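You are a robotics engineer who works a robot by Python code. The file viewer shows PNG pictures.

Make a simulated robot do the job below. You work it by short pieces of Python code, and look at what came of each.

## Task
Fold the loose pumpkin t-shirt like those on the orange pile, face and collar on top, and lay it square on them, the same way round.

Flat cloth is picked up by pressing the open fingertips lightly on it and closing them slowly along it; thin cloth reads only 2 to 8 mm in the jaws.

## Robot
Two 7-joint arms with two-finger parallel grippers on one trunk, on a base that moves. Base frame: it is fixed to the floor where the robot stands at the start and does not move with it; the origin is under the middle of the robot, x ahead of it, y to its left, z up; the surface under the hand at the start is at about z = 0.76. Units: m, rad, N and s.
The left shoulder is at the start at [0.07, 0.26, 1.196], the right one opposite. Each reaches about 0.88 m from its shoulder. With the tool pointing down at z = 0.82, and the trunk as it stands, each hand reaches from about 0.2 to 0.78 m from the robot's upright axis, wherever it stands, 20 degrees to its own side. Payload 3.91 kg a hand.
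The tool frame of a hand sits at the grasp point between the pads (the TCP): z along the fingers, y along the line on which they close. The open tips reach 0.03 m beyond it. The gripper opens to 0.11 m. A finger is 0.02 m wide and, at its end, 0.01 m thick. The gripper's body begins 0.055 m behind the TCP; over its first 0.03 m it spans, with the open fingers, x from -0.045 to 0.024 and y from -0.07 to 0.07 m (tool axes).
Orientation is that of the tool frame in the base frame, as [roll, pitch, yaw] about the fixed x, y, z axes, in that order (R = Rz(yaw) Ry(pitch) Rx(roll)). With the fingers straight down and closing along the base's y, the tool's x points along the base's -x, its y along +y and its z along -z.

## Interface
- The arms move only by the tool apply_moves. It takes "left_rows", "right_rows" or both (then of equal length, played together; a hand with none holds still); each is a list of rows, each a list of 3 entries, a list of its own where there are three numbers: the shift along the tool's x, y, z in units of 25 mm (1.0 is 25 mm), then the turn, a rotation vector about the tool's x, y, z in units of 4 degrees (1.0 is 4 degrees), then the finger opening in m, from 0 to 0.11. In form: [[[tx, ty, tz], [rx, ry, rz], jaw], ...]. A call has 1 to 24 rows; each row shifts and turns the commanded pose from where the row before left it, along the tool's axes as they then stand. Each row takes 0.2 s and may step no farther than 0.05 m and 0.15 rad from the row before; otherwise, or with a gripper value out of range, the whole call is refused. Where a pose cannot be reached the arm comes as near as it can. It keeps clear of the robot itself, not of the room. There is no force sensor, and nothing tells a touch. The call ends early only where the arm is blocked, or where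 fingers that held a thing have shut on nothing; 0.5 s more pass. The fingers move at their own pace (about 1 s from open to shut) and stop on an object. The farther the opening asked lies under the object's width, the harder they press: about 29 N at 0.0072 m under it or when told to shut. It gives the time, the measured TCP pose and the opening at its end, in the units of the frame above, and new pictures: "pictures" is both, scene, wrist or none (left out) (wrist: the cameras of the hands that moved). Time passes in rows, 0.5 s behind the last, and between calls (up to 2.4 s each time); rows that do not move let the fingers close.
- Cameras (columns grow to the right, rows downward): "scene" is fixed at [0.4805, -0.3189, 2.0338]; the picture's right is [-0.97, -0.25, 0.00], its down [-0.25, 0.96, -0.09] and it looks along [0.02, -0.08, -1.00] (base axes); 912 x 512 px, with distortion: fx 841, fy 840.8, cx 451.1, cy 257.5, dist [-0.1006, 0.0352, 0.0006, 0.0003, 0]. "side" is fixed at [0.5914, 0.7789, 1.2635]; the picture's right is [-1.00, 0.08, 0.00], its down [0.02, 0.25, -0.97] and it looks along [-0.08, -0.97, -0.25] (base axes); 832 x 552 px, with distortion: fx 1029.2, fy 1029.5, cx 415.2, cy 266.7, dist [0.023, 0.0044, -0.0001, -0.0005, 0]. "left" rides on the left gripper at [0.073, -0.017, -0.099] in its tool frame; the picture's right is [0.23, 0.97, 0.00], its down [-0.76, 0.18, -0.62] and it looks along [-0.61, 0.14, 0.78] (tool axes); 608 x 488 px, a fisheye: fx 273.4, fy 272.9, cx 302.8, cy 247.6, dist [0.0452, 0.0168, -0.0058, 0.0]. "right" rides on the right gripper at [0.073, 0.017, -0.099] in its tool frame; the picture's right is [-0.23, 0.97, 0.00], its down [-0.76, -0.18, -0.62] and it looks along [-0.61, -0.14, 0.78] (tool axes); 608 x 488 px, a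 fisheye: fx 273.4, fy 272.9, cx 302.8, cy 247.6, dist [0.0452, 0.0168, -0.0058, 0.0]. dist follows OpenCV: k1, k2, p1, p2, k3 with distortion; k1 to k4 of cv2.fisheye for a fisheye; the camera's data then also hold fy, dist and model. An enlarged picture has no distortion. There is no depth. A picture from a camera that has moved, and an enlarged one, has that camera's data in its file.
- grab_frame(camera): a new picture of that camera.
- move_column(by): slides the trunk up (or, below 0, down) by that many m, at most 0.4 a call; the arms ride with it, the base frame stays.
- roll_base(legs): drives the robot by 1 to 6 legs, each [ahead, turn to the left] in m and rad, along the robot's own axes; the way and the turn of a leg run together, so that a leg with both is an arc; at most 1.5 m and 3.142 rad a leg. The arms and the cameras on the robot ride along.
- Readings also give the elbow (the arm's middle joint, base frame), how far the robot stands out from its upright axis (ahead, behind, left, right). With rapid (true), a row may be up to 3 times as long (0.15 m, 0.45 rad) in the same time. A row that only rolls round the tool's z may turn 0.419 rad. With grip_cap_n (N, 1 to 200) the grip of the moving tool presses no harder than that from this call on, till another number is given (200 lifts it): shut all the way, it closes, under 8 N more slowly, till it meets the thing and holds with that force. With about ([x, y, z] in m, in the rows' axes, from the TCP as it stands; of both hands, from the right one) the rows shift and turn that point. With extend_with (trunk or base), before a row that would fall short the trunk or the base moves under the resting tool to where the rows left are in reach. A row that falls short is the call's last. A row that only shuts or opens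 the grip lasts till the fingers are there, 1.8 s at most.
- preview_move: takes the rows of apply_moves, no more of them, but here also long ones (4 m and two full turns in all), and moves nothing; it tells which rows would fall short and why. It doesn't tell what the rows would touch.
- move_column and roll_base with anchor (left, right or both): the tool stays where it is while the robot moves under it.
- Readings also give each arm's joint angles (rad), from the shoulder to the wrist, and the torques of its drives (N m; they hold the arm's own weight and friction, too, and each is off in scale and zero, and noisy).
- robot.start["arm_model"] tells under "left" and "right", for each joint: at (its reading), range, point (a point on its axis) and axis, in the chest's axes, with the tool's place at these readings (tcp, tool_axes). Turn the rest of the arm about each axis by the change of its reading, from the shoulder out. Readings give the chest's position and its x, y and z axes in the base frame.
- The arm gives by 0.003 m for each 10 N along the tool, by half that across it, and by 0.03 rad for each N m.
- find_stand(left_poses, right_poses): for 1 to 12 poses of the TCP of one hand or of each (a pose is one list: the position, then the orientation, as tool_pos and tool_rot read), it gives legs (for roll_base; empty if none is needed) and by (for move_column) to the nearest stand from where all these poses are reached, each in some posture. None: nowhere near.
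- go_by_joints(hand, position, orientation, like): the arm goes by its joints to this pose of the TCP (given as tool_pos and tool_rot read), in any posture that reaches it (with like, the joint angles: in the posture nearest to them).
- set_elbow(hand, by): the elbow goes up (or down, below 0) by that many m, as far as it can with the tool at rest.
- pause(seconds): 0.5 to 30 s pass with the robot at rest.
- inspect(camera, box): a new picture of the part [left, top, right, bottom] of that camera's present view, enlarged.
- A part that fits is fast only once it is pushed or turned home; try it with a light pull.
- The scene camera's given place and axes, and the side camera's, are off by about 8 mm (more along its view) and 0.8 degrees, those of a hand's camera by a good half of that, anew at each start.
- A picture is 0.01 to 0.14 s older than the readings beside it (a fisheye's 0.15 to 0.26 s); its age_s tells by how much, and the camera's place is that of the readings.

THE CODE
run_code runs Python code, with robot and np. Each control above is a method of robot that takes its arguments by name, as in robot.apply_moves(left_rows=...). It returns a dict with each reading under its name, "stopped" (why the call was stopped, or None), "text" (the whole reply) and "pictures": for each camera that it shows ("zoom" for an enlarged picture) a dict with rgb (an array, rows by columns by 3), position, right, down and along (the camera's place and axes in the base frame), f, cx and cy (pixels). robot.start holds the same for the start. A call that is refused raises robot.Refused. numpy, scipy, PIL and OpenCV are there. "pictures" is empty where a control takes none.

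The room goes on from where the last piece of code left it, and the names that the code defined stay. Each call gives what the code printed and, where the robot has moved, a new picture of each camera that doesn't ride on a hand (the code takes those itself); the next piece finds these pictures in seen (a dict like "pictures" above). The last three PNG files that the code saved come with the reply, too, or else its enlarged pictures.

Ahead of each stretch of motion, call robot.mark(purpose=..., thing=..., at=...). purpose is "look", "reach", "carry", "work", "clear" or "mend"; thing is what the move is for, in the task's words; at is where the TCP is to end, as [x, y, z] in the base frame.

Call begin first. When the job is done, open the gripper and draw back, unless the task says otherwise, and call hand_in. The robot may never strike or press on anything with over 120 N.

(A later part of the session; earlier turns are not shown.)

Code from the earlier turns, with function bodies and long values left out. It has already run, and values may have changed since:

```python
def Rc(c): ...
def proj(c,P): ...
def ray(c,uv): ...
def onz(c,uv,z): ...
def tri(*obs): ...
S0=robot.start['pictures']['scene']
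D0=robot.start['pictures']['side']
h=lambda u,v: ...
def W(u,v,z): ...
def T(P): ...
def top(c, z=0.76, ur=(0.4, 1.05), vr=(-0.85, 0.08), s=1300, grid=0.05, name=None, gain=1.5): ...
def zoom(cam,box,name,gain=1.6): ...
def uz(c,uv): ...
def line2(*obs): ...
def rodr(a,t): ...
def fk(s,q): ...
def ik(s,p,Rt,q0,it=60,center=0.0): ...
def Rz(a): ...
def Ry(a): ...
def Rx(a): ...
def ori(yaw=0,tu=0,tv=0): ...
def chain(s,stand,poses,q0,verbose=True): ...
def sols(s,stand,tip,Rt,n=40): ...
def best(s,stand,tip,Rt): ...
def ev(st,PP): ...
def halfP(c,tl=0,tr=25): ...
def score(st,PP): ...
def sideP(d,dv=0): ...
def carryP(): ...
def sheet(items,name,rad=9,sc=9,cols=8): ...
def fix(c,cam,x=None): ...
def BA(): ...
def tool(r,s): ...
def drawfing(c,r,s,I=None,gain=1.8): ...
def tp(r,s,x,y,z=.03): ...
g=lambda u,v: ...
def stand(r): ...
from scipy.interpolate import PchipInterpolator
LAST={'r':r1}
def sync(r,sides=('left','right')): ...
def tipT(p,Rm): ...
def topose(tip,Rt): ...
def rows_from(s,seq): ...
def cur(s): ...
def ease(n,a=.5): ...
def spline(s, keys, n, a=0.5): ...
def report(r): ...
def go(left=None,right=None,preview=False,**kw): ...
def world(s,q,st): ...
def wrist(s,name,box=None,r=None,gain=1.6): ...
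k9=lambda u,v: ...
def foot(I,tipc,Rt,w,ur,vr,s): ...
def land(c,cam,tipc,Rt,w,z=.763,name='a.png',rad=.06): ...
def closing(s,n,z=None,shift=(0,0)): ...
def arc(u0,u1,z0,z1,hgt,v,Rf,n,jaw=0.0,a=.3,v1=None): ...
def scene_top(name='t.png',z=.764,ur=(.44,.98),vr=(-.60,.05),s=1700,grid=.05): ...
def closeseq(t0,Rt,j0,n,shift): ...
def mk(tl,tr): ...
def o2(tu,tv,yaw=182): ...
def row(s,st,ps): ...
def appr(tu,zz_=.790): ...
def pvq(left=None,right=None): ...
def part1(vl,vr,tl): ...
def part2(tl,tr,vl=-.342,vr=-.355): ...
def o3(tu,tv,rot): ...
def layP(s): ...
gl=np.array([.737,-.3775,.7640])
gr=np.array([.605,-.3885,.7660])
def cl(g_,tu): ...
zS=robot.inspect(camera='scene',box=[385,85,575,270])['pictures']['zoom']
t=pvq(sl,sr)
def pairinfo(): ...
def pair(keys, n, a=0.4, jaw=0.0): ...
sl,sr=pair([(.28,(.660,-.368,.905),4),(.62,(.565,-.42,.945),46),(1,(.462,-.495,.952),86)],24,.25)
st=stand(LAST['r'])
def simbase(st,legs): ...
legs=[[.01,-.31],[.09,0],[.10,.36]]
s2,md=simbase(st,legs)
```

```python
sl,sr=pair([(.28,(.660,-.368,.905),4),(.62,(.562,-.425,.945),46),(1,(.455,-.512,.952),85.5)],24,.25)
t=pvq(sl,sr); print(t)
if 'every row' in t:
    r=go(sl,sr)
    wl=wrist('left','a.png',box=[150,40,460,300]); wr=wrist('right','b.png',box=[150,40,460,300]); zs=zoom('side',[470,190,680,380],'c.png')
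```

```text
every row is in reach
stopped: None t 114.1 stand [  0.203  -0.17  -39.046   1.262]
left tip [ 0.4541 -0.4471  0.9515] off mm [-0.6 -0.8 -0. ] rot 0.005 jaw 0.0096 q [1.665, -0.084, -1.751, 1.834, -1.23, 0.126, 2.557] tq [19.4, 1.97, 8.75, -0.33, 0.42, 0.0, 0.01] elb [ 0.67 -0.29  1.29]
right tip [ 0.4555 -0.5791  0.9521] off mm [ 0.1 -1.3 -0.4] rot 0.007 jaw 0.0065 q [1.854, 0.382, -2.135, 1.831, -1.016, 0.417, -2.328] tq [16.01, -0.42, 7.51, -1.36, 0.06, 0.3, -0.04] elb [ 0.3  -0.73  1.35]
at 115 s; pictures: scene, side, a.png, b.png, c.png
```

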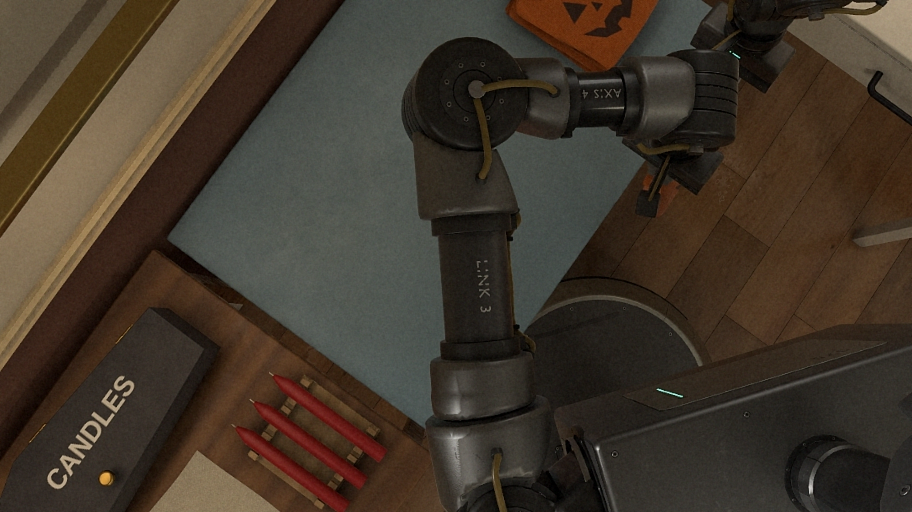

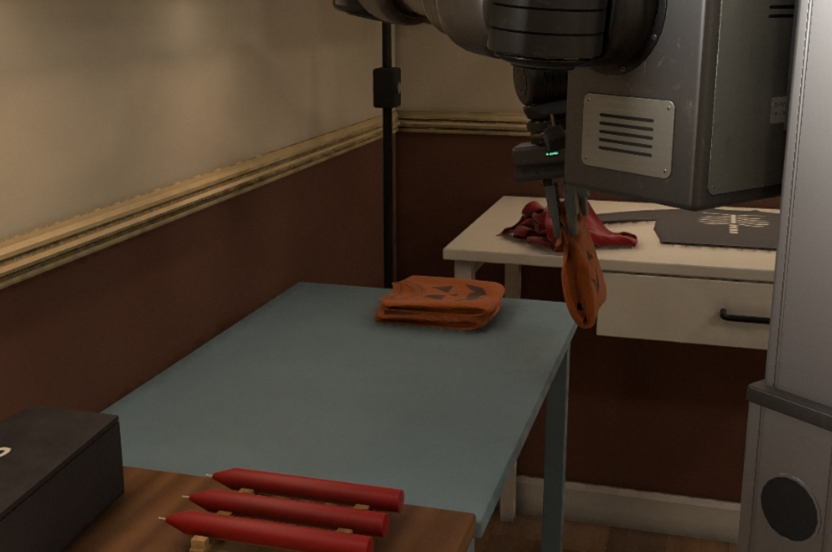

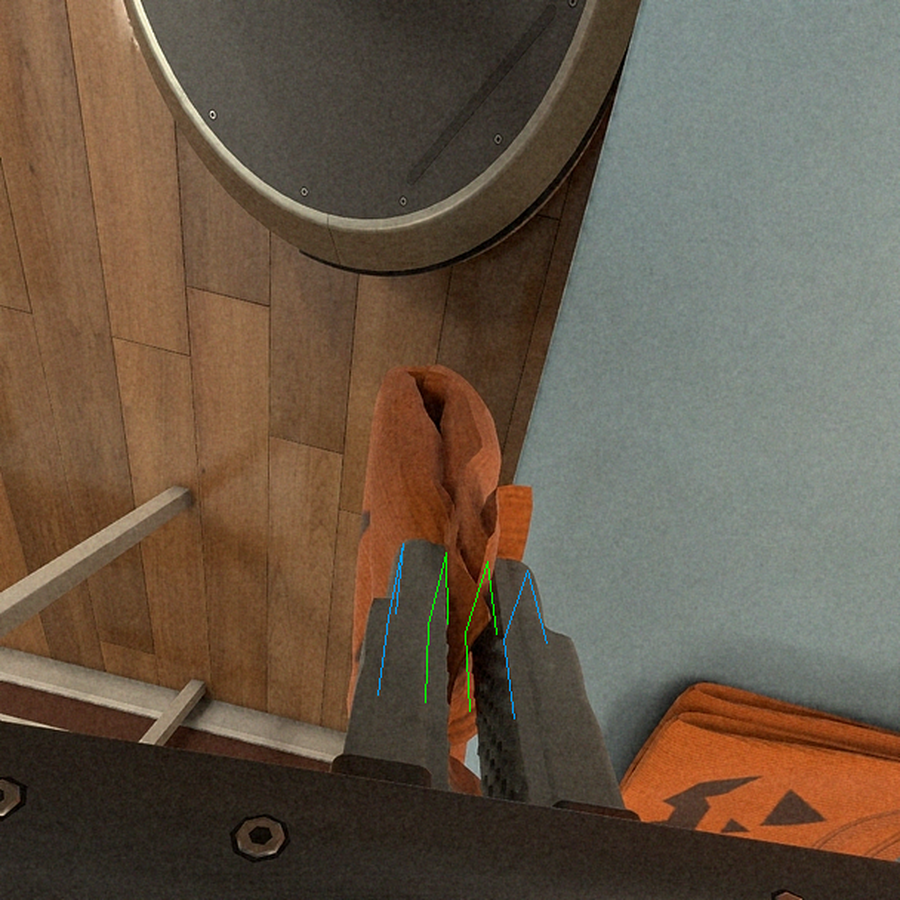

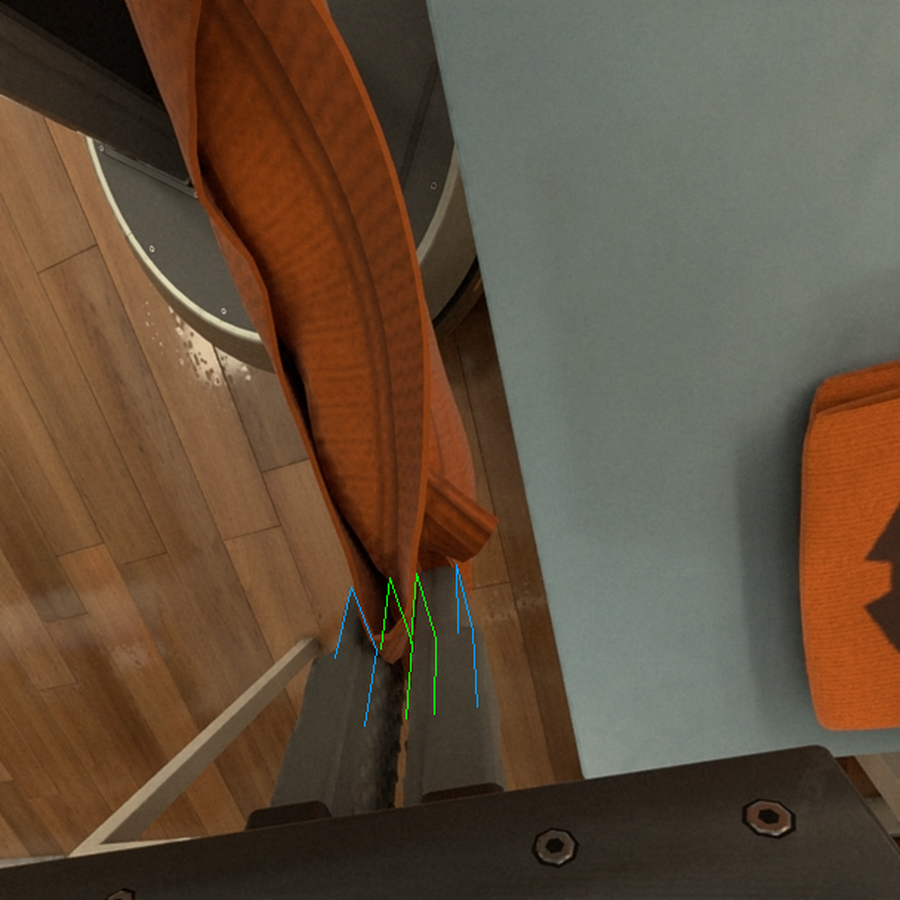

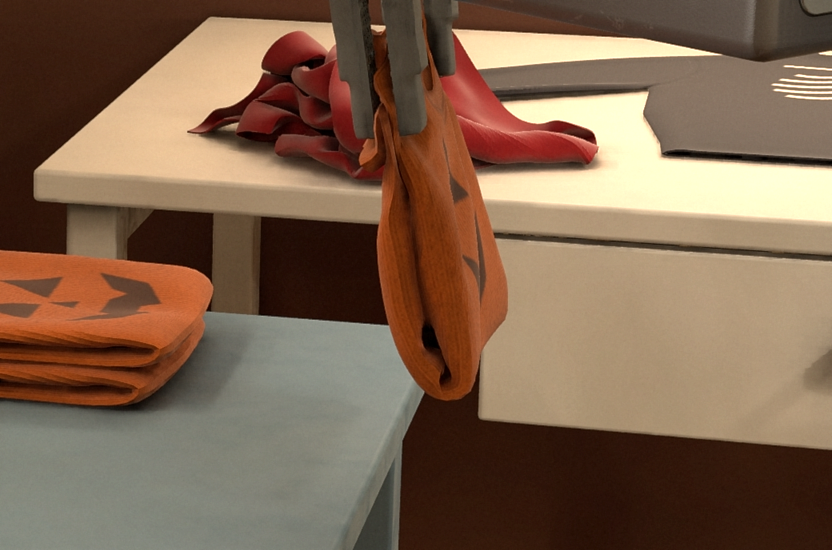

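```python
def onv(c,uv,v):
    p=T(c['position']); d=T(ray(c,uv)); return p+d*(v-p[1])/d[1]
bot=onv(fix(zs,'side'),(443,400),-.432); print('bottom',bot.round(3))
if bot[2]>.803:
    r=robot.roll_base(legs=legs); sync(r); LAST['r']=r; report(r); print(pairinfo()[:3])
    wl=wrist('left','a.png',box=[110,20,500,330]); wr=wrist('right','b.png',box=[110,20,500,330]); zs=zoom('side',[360,190,570,350],'c.png')
```

```text
bottom [ 0.423 -0.432  0.824]
stopped: stopped in leg 1: the robot was blocked (the scanner: something stands in the base's way); the commanded pose is now the measured one t 119.9 stand [  0.208  -0.175 -52.052   1.262]
left tip [ 0.3886 -0.5031  0.9515] off mm [0. 0. 0.] rot 0.000 jaw 0.0096 q [1.665, -0.084, -1.751, 1.834, -1.23, 0.127, 2.559] tq [19.99, 1.59, 8.67, -0.46, 0.37, 0.06, -0.08] elb [ 0.64 -0.4   1.29]
right tip [ 0.3592 -0.632   0.9521] off mm [0. 0. 0.] rot 0.000 jaw 0.0065 q [1.854, 0.382, -2.135, 1.831, -1.018, 0.417, -2.328] tq [15.72, -0.05, 7.88, -1.0, 0.08, 0.25, 0.02] elb [ 0.17 -0.74  1.35]
(array([ 0.37392511, -0.56754587,  0.95177138]), array([ 0.01470822,  0.06441978, -0.00029453]), array([-0.01470822, -0.06441978,  0.00029453]))
at 120 s; pictures: scene, side, a.png, b.png, c.png
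```

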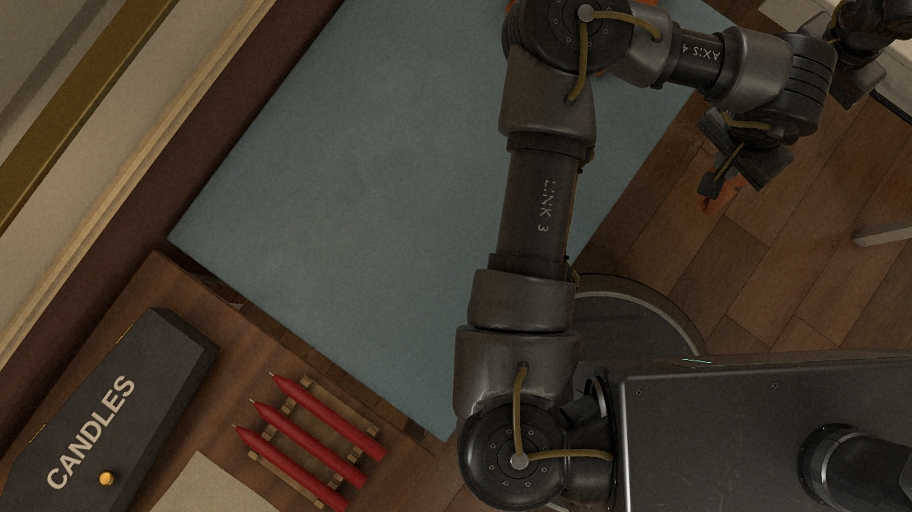

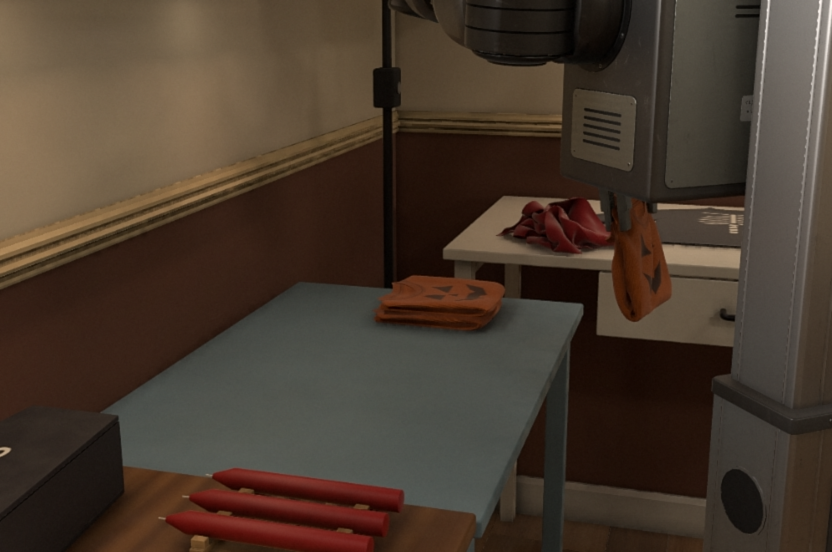

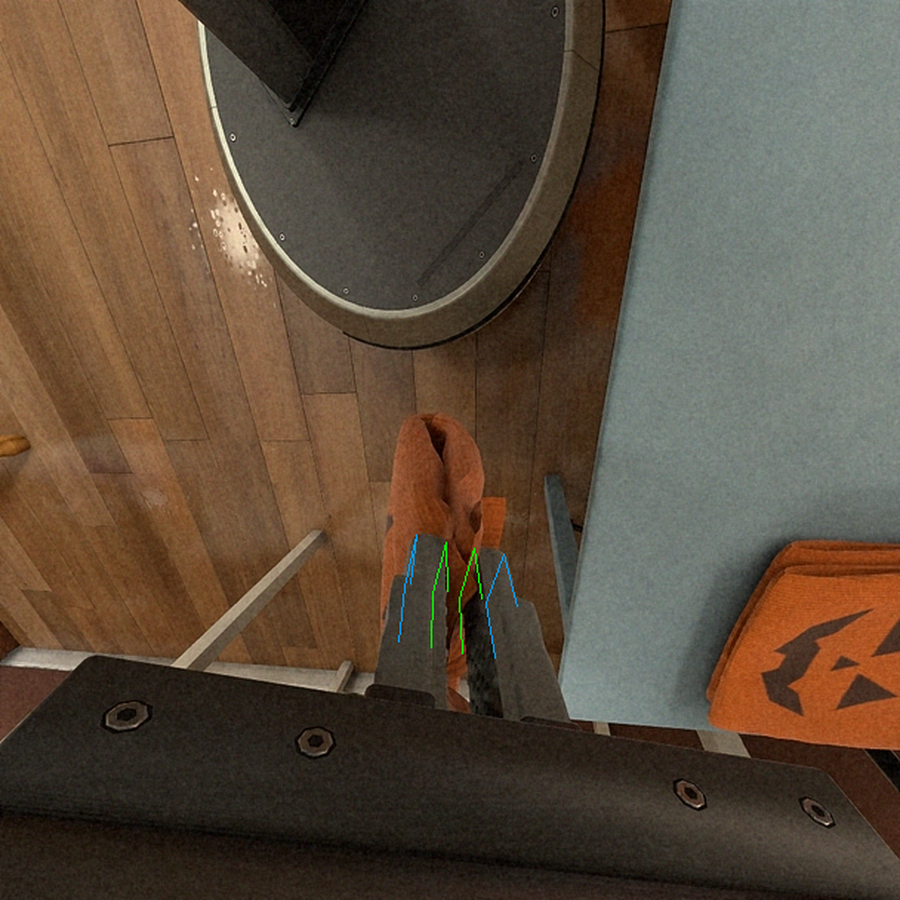

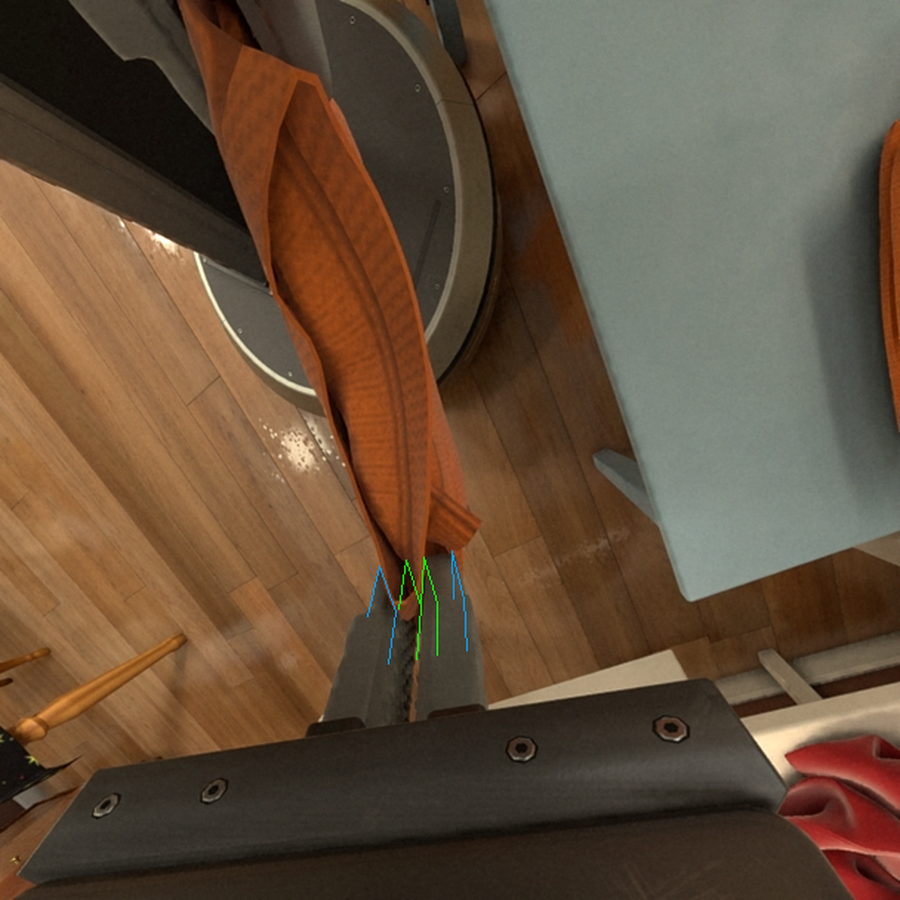

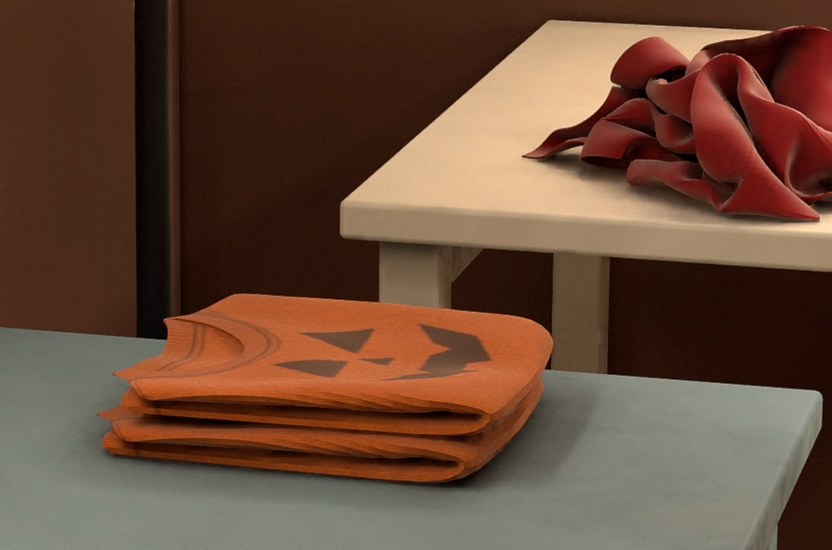

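```python
FR,FL=fix(wr,'right'),fix(wl,'left')
print('left leg foot',T(onz(FR,k9(458,66),0)).round(3),T(onz(FR,k9(467,58),0)).round(3),'right leg foot',T(onz(FR,k9(596,455),0)).round(3),T(onz(FL,k9(552,476),0)).round(3))
cR=robot.grab_frame(camera='right')['pictures']['right']; cL=robot.grab_frame(camera='left')['pictures']['left']
top(fix(cR,'right'),z=0.0,ur=(-.15,.8),vr=(-.95,.2),s=900,name='a.png',gain=2.2); top(fix(cL,'left'),z=0.0,ur=(-.15,.8),vr=(-.95,.2),s=900,name='b.png',gain=2.2)
print(r['text'][:400])
```

```text
left leg foot [ 0.497 -0.031  0.   ] [ 0.515 -0.032  0.   ] right leg foot [ 0.491 -0.733  0.   ] [ 0.501 -0.732  0.   ]
t: 119.9
left_tool_pos: [0.1864, -0.6117, 0.9811]
left_tool_rot: [-2.983, 0.005, 0.929]
left_grip_width: 0.0096
left_joint angles: [1.665, -0.084, -1.751, 1.834, -1.23, 0.127, 2.559]
left_joint torques: [19.99, 1.59, 8.67, -0.46, 0.37, 0.06, -0.08]
left_elbow: [0.45, -0.604, 1.291]
right_tool_pos: [0.1086, -0.727, 0.9809]
right_tool_rot: [-2.974, -0.225, 0.888]
right_grip_width: 0.0065
right_joint
at 120 s; pictures: a.png, b.png
```

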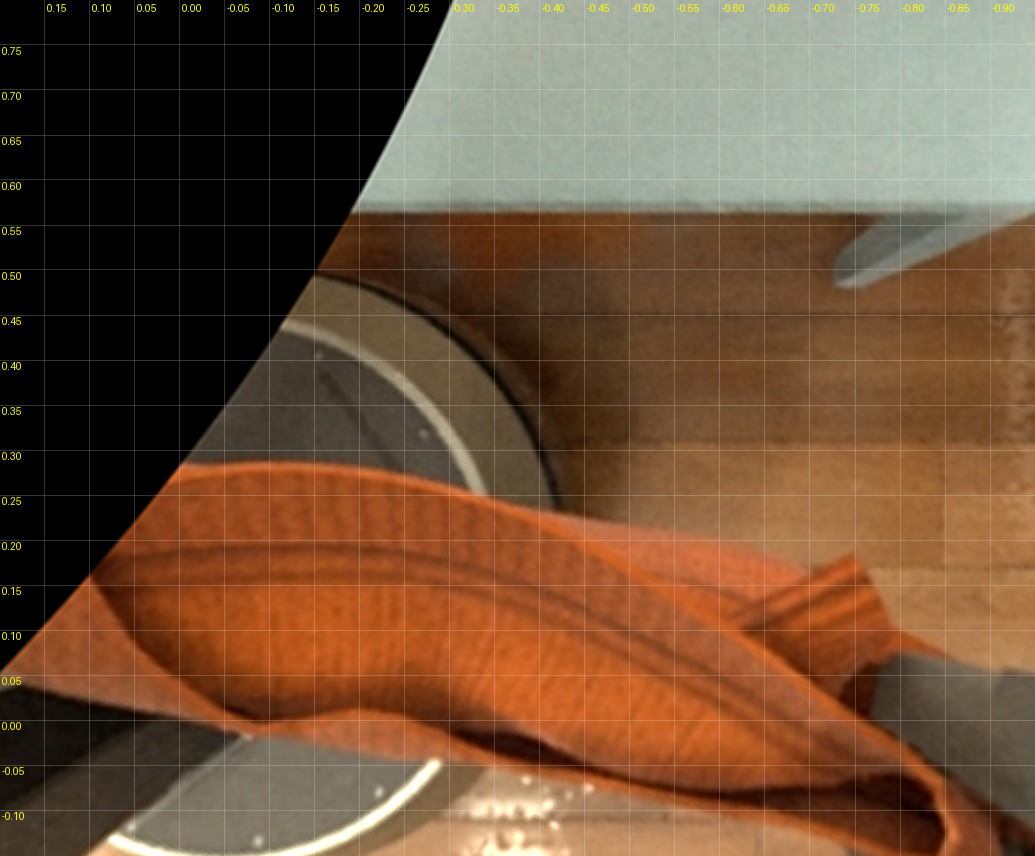

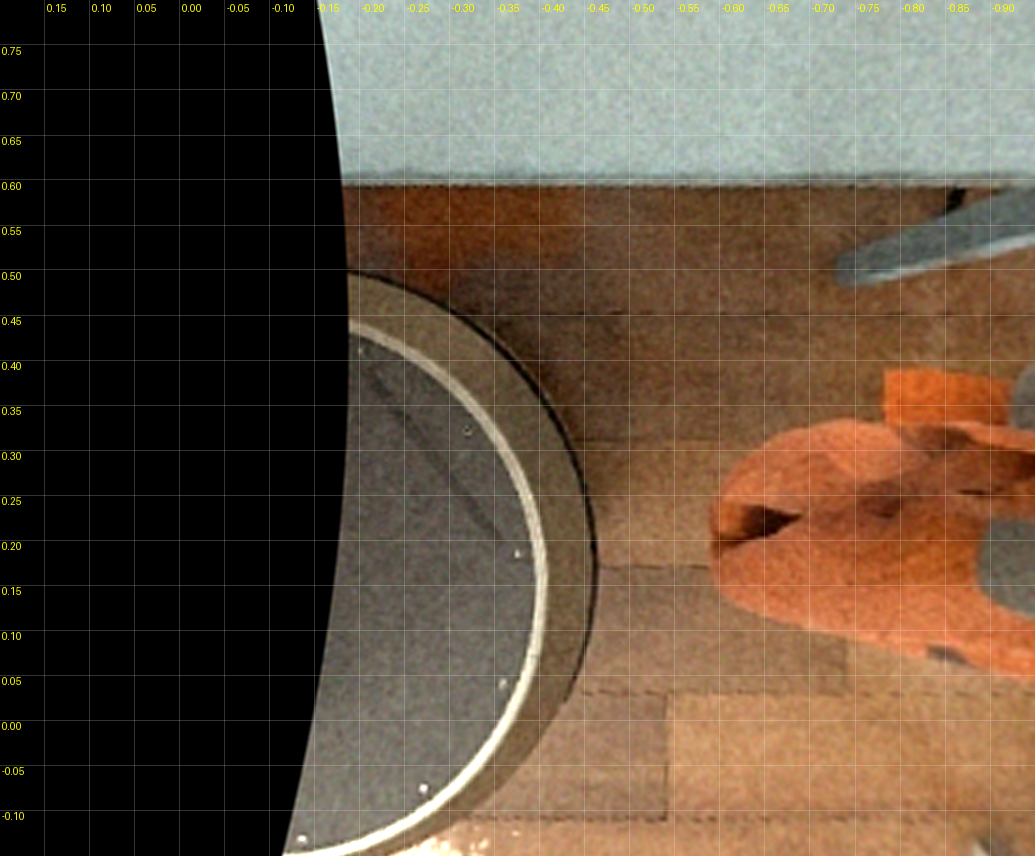

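```python
print('drawer',T(tri((fix(S0,'scene'),(759,8)),(fix(D0,'side'),(597,335)))[0]).round(3))
st=stand(LAST['r']); legs=[[0,-.27],[.055,0],[.14,.55]]; s2,md=simbase(st,legs); print(s2,md)
m0=pairinfo()[0]; print('after drive',Rz(s2[2]-st[2])@(m0-[st[0],st[1],0])+[s2[0],s2[1],0])
robot.mark(purpose='carry',thing='folded t-shirt to the orange pile',at=topose([.72,-.593,.81],o3(0,9,88))[0].round(3).tolist())
r=robot.roll_base(legs=legs); sync(r); LAST['r']=r; report(r); print(pairinfo()[:3])
wl=wrist('left','a.png',box=[110,20,500,330]); wr=wrist('right','b.png',box=[110,20,500,330]); zs=zoom('side',[360,190,570,350],'c.png')
```

```text
drawer [ 0.448 -0.868  0.672]
[  0.31460528  -0.33438259 -36.00930062   1.2618    ] 0.3130264231781245
after drive [ 0.58253741 -0.66581811  0.95177138]
stopped: stopped in leg 1: the robot was blocked (the scanner: something stands in the base's way); the commanded pose is now the measured one t 122.0 stand [  0.208  -0.175 -52.167   1.262]
left tip [ 0.388  -0.5035  0.9515] off mm [0. 0. 0.] rot 0.000 jaw 0.0096 q [1.665, -0.084, -1.751, 1.834, -1.23, 0.127, 2.559] tq [20.01, 1.74, 8.72, -0.62, 0.37, 0.05, -0.1] elb [ 0.64 -0.4   1.29]
right tip [ 0.3583 -0.6322  0.9521] off mm [0. 0. 0.] rot 0.000 jaw 0.0065 q [1.854, 0.382, -2.135, 1.831, -1.018, 0.417, -2.328] tq [15.67, -0.35, 7.84, -0.82, 0.07, 0.24, 0.03] elb [ 0.17 -0.74  1.35]
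(array([ 0.37318331, -0.56782661,  0.95177138]), array([ 0.01483465,  0.06436551, -0.00029453]), array([-0.01483465, -0.06436551,  0.00029453]))
at 122 s; pictures: scene, side, a.png, b.png, c.png
```

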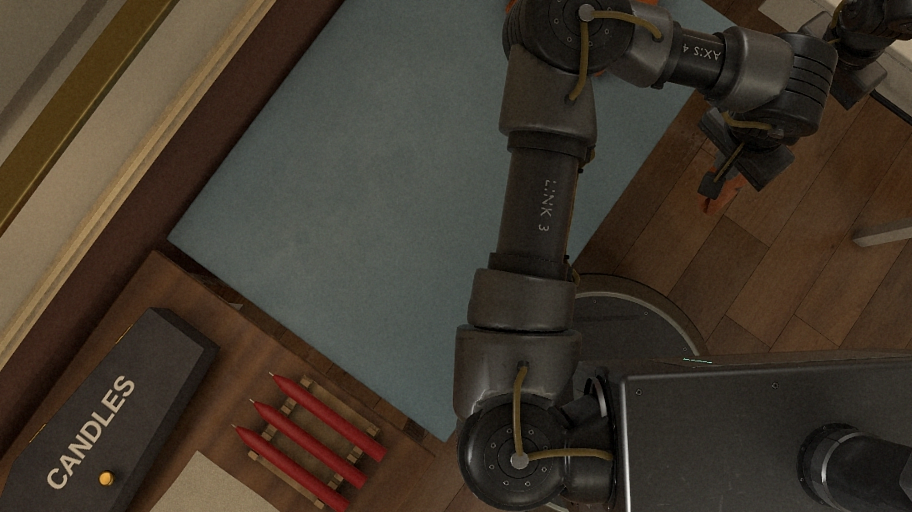

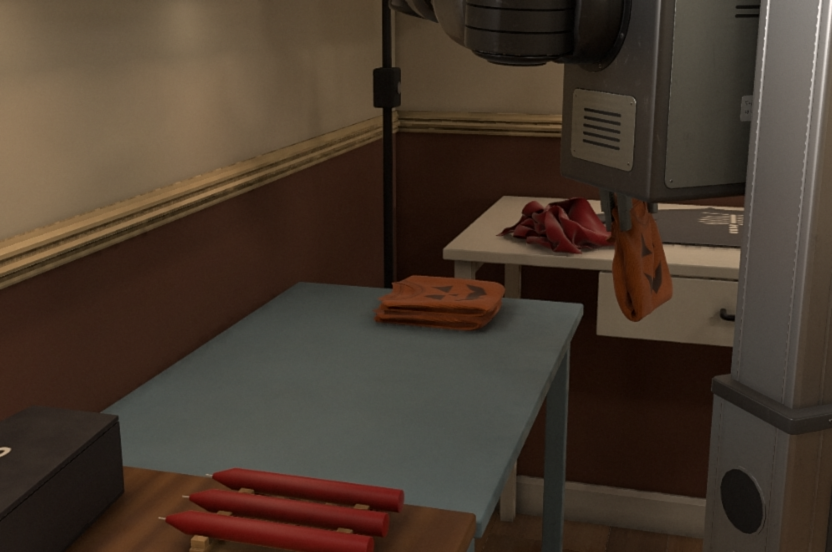

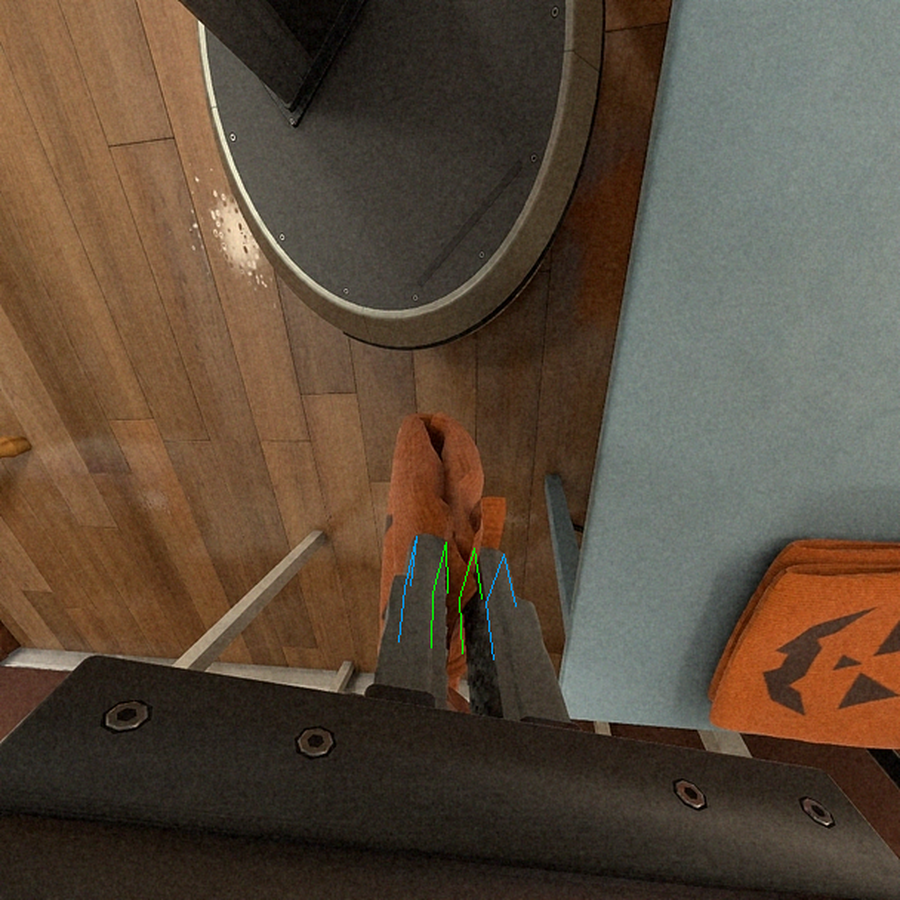

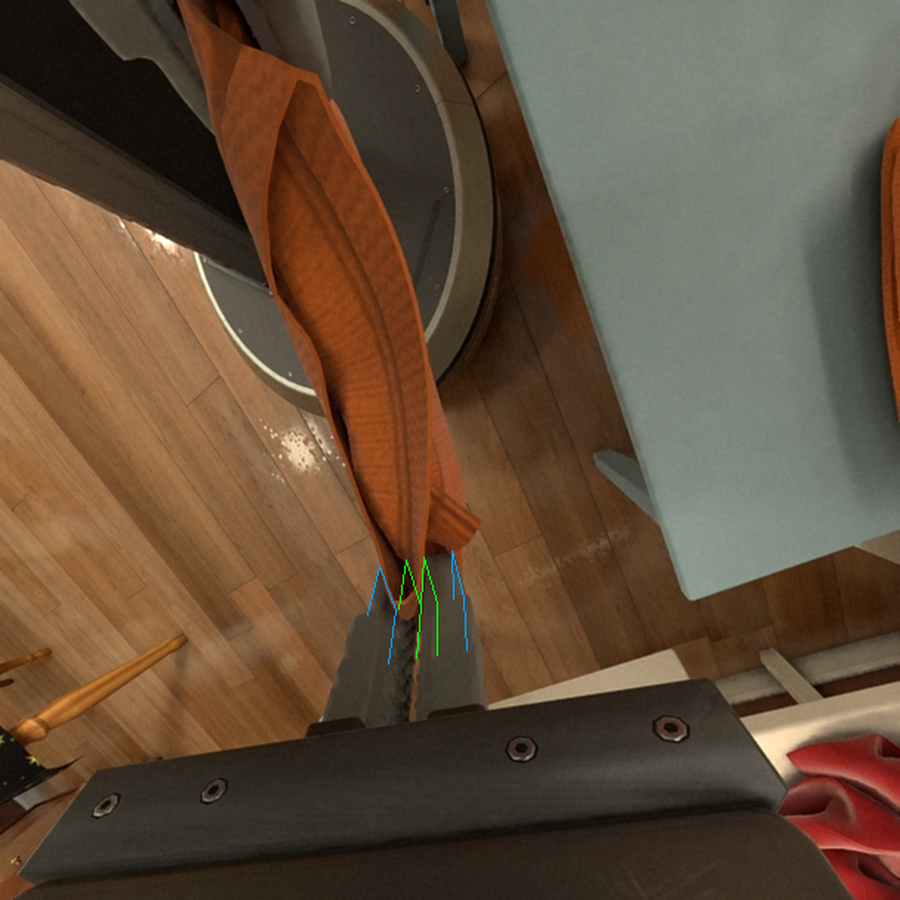

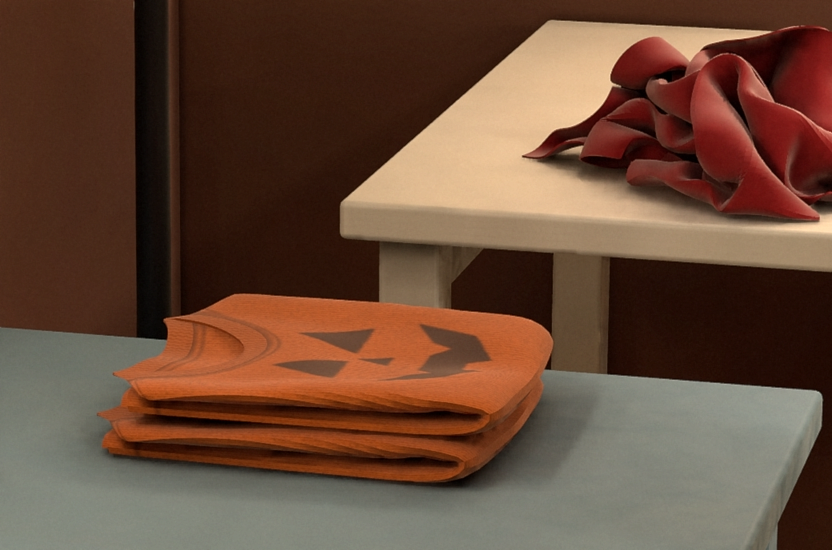

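```python
st=stand(LAST['r']); legs=[[-.035,0],[0,-.35],[.075,0],[.155,.64]]; s2,md=simbase(st,legs); print(s2,md)
m0=pairinfo()[0]; print('after drive',Rz(s2[2]-st[2])@(m0-[st[0],st[1],0])+[s2[0],s2[1],0])
robot.mark(purpose='mend',thing='get the base clear of the table leg, carrying the t-shirt to the pile',at=topose([.59,-.593,.95],o3(0,9,88))[0].round(3).tolist())
r=robot.roll_base(legs=legs); sync(r); LAST['r']=r; report(r); print(pairinfo()[:3])
wl=wrist('left','a.png',box=[110,20,500,330]); wr=wrist('right','b.png',box=[110,20,500,330]); zs=zoom('side',[360,190,570,350],'c.png')
```

```text
[  0.29926204  -0.34183843 -35.55093438   1.2618    ] 0.31316888667985676
after drive [ 0.56986452 -0.67105925  0.95177138]
stopped: stopped in leg 2: the robot was blocked (the scanner: something stands in the base's way); the commanded pose is now the measured one t 126.5 stand [  0.186  -0.147 -62.595   1.262]
left tip [ 0.3025 -0.5024  0.9515] off mm [0. 0. 0.] rot 0.000 jaw 0.0096 q [1.665, -0.084, -1.751, 1.834, -1.23, 0.127, 2.56] tq [19.86, 1.32, 8.82, -0.13, 0.39, 0.06, -0.15] elb [ 0.57 -0.45  1.29]
right tip [ 0.2498 -0.6236  0.9521] off mm [0. 0. 0.] rot 0.000 jaw 0.0065 q [1.854, 0.382, -2.135, 1.831, -1.018, 0.417, -2.328] tq [15.7, -0.02, 7.97, -0.96, 0.08, 0.22, 0.03] elb [ 0.04 -0.69  1.35]
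(array([ 0.2761473 , -0.56300536,  0.95177603]), array([ 0.02637076,  0.06061924, -0.00028988]), array([-0.02637076, -0.06061924,  0.00028988]))
at 127 s; pictures: scene, side, a.png, b.png, c.png
```

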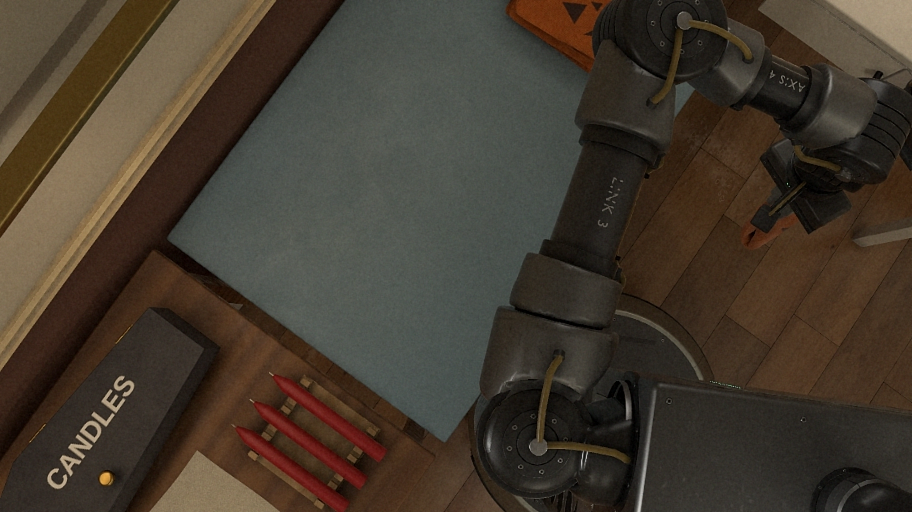

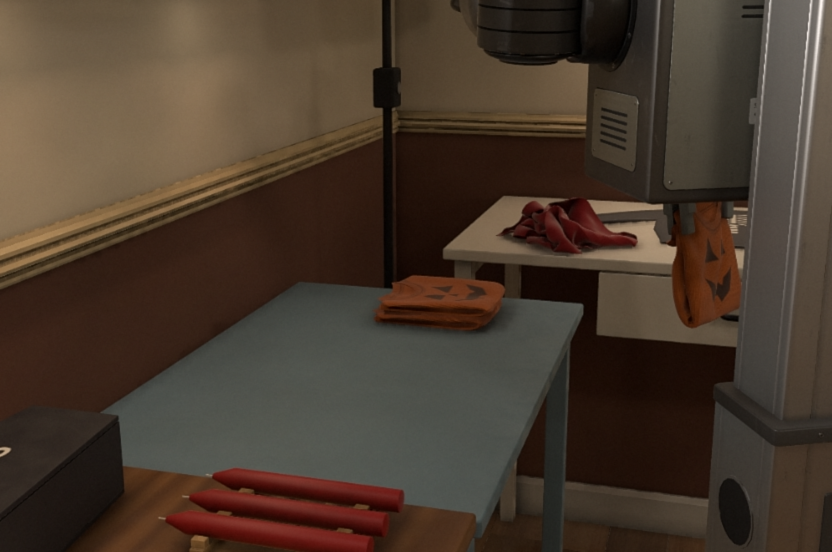

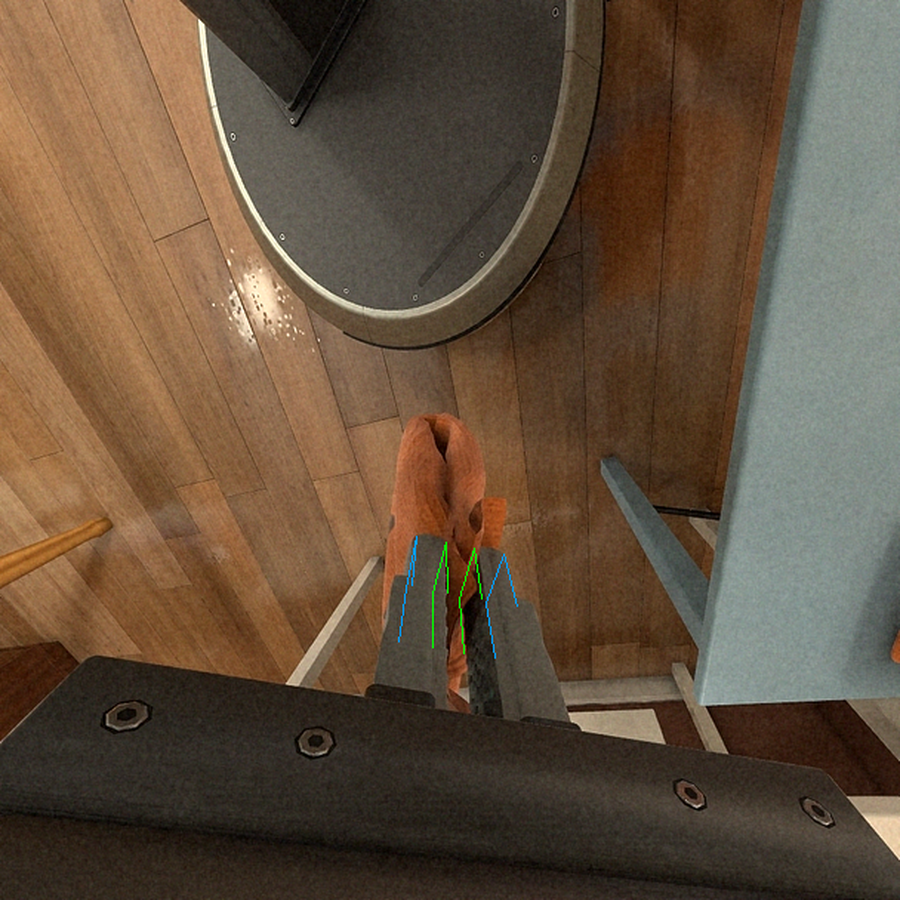

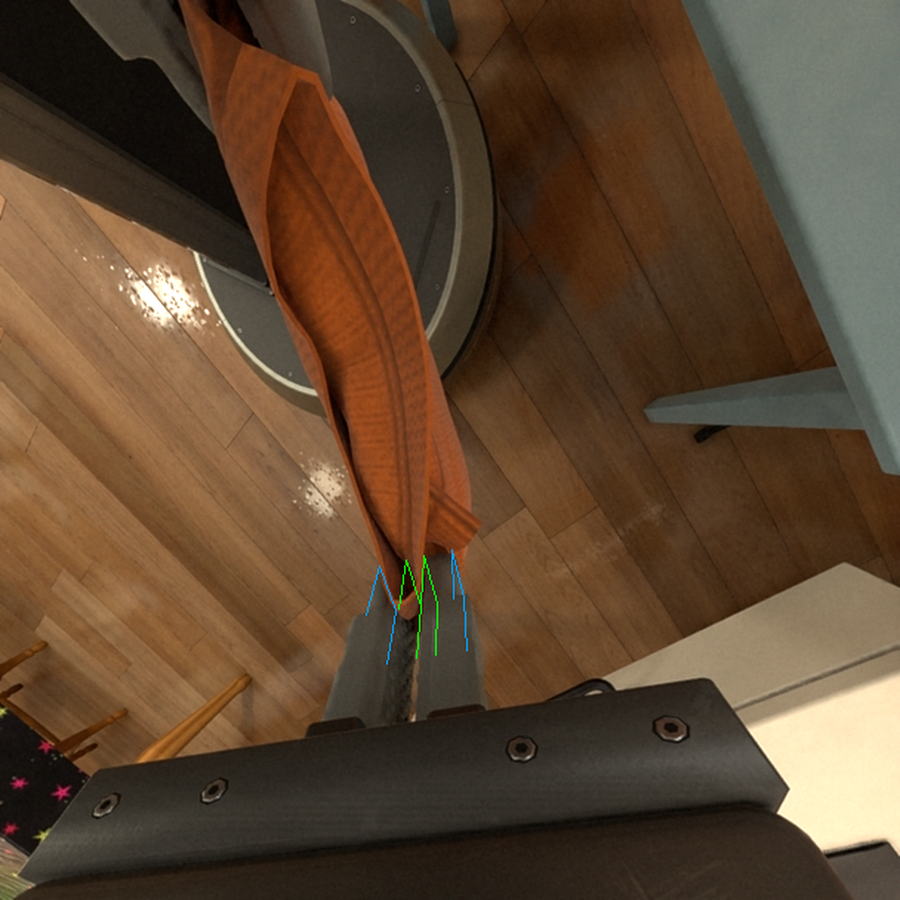

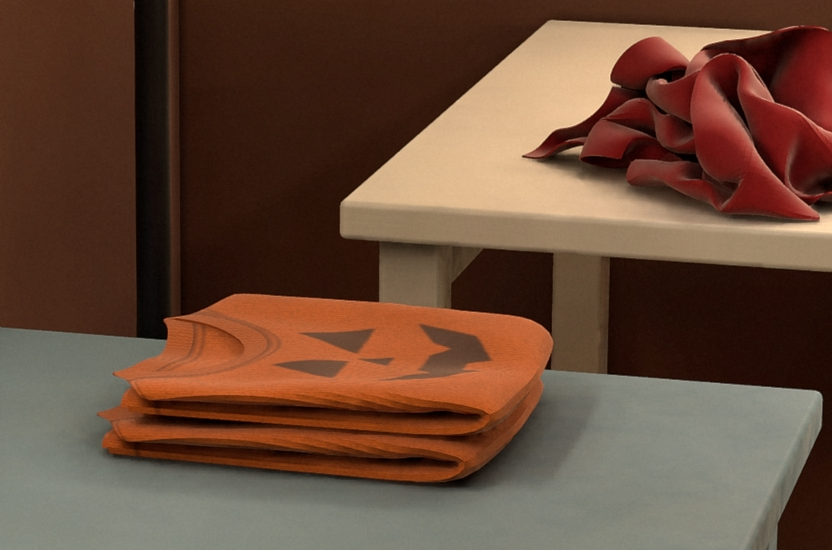

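```python
st=stand(LAST['r']); legs=[[-.115,.58],[0,-.71],[.155,0],[.18,.63]]; s2,md=simbase(st,legs); print(s2,md)
m0=pairinfo()[0]; print('after drive',Rz(s2[2]-st[2])@(m0-[st[0],st[1],0])+[s2[0],s2[1],0])
print('L',row('left',s2,layP('left')),' R',row('right',s2,layP('right')))
r=robot.roll_base(legs=legs); sync(r); LAST['r']=r; report(r); print(pairinfo()[:3])
wl=wrist('left','a.png',box=[110,20,500,330]); wr=wrist('right','b.png',box=[110,20,500,330]); zs=zoom('side',[360,190,570,350],'c.png')
```

```text
[  0.26890901  -0.35030725 -33.94665255   1.2618    ] 0.3227448254101862
after drive [ 0.54780627 -0.67237148  0.95177603]
L  0.33/5  0.32/5  0.30/5  0.27/5  0.26/5  R  0.37/5  0.40/5  0.10/3  0.39/3  0.21/3
stopped: None t 133.7 stand [  0.269  -0.347 -33.431   1.262]
left tip [ 0.5444 -0.6004  0.9513] off mm [0. 0. 0.] rot 0.000 jaw 0.0094 q [1.663, -0.082, -1.749, 1.834, -1.232, 0.126, 2.56] tq [19.71, 1.7, 8.92, -0.33, 0.41, 0.13, -0.02] elb [ 0.75 -0.43  1.29]
right tip [ 0.5574 -0.732   0.9519] off mm [0. 0. 0.] rot 0.000 jaw 0.0065 q [1.854, 0.382, -2.133, 1.831, -1.019, 0.417, -2.328] tq [15.73, -0.32, 7.92, -1.12, 0.09, 0.32, -0.06] elb [ 0.41 -0.89  1.35]
(array([ 0.55088859, -0.66619854,  0.95158094]), array([-0.00646291,  0.06582278, -0.00029478]), array([ 0.00646291, -0.06582278,  0.00029478]))
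at 134 s; pictures: scene, side, a.png, b.png, c.png
```

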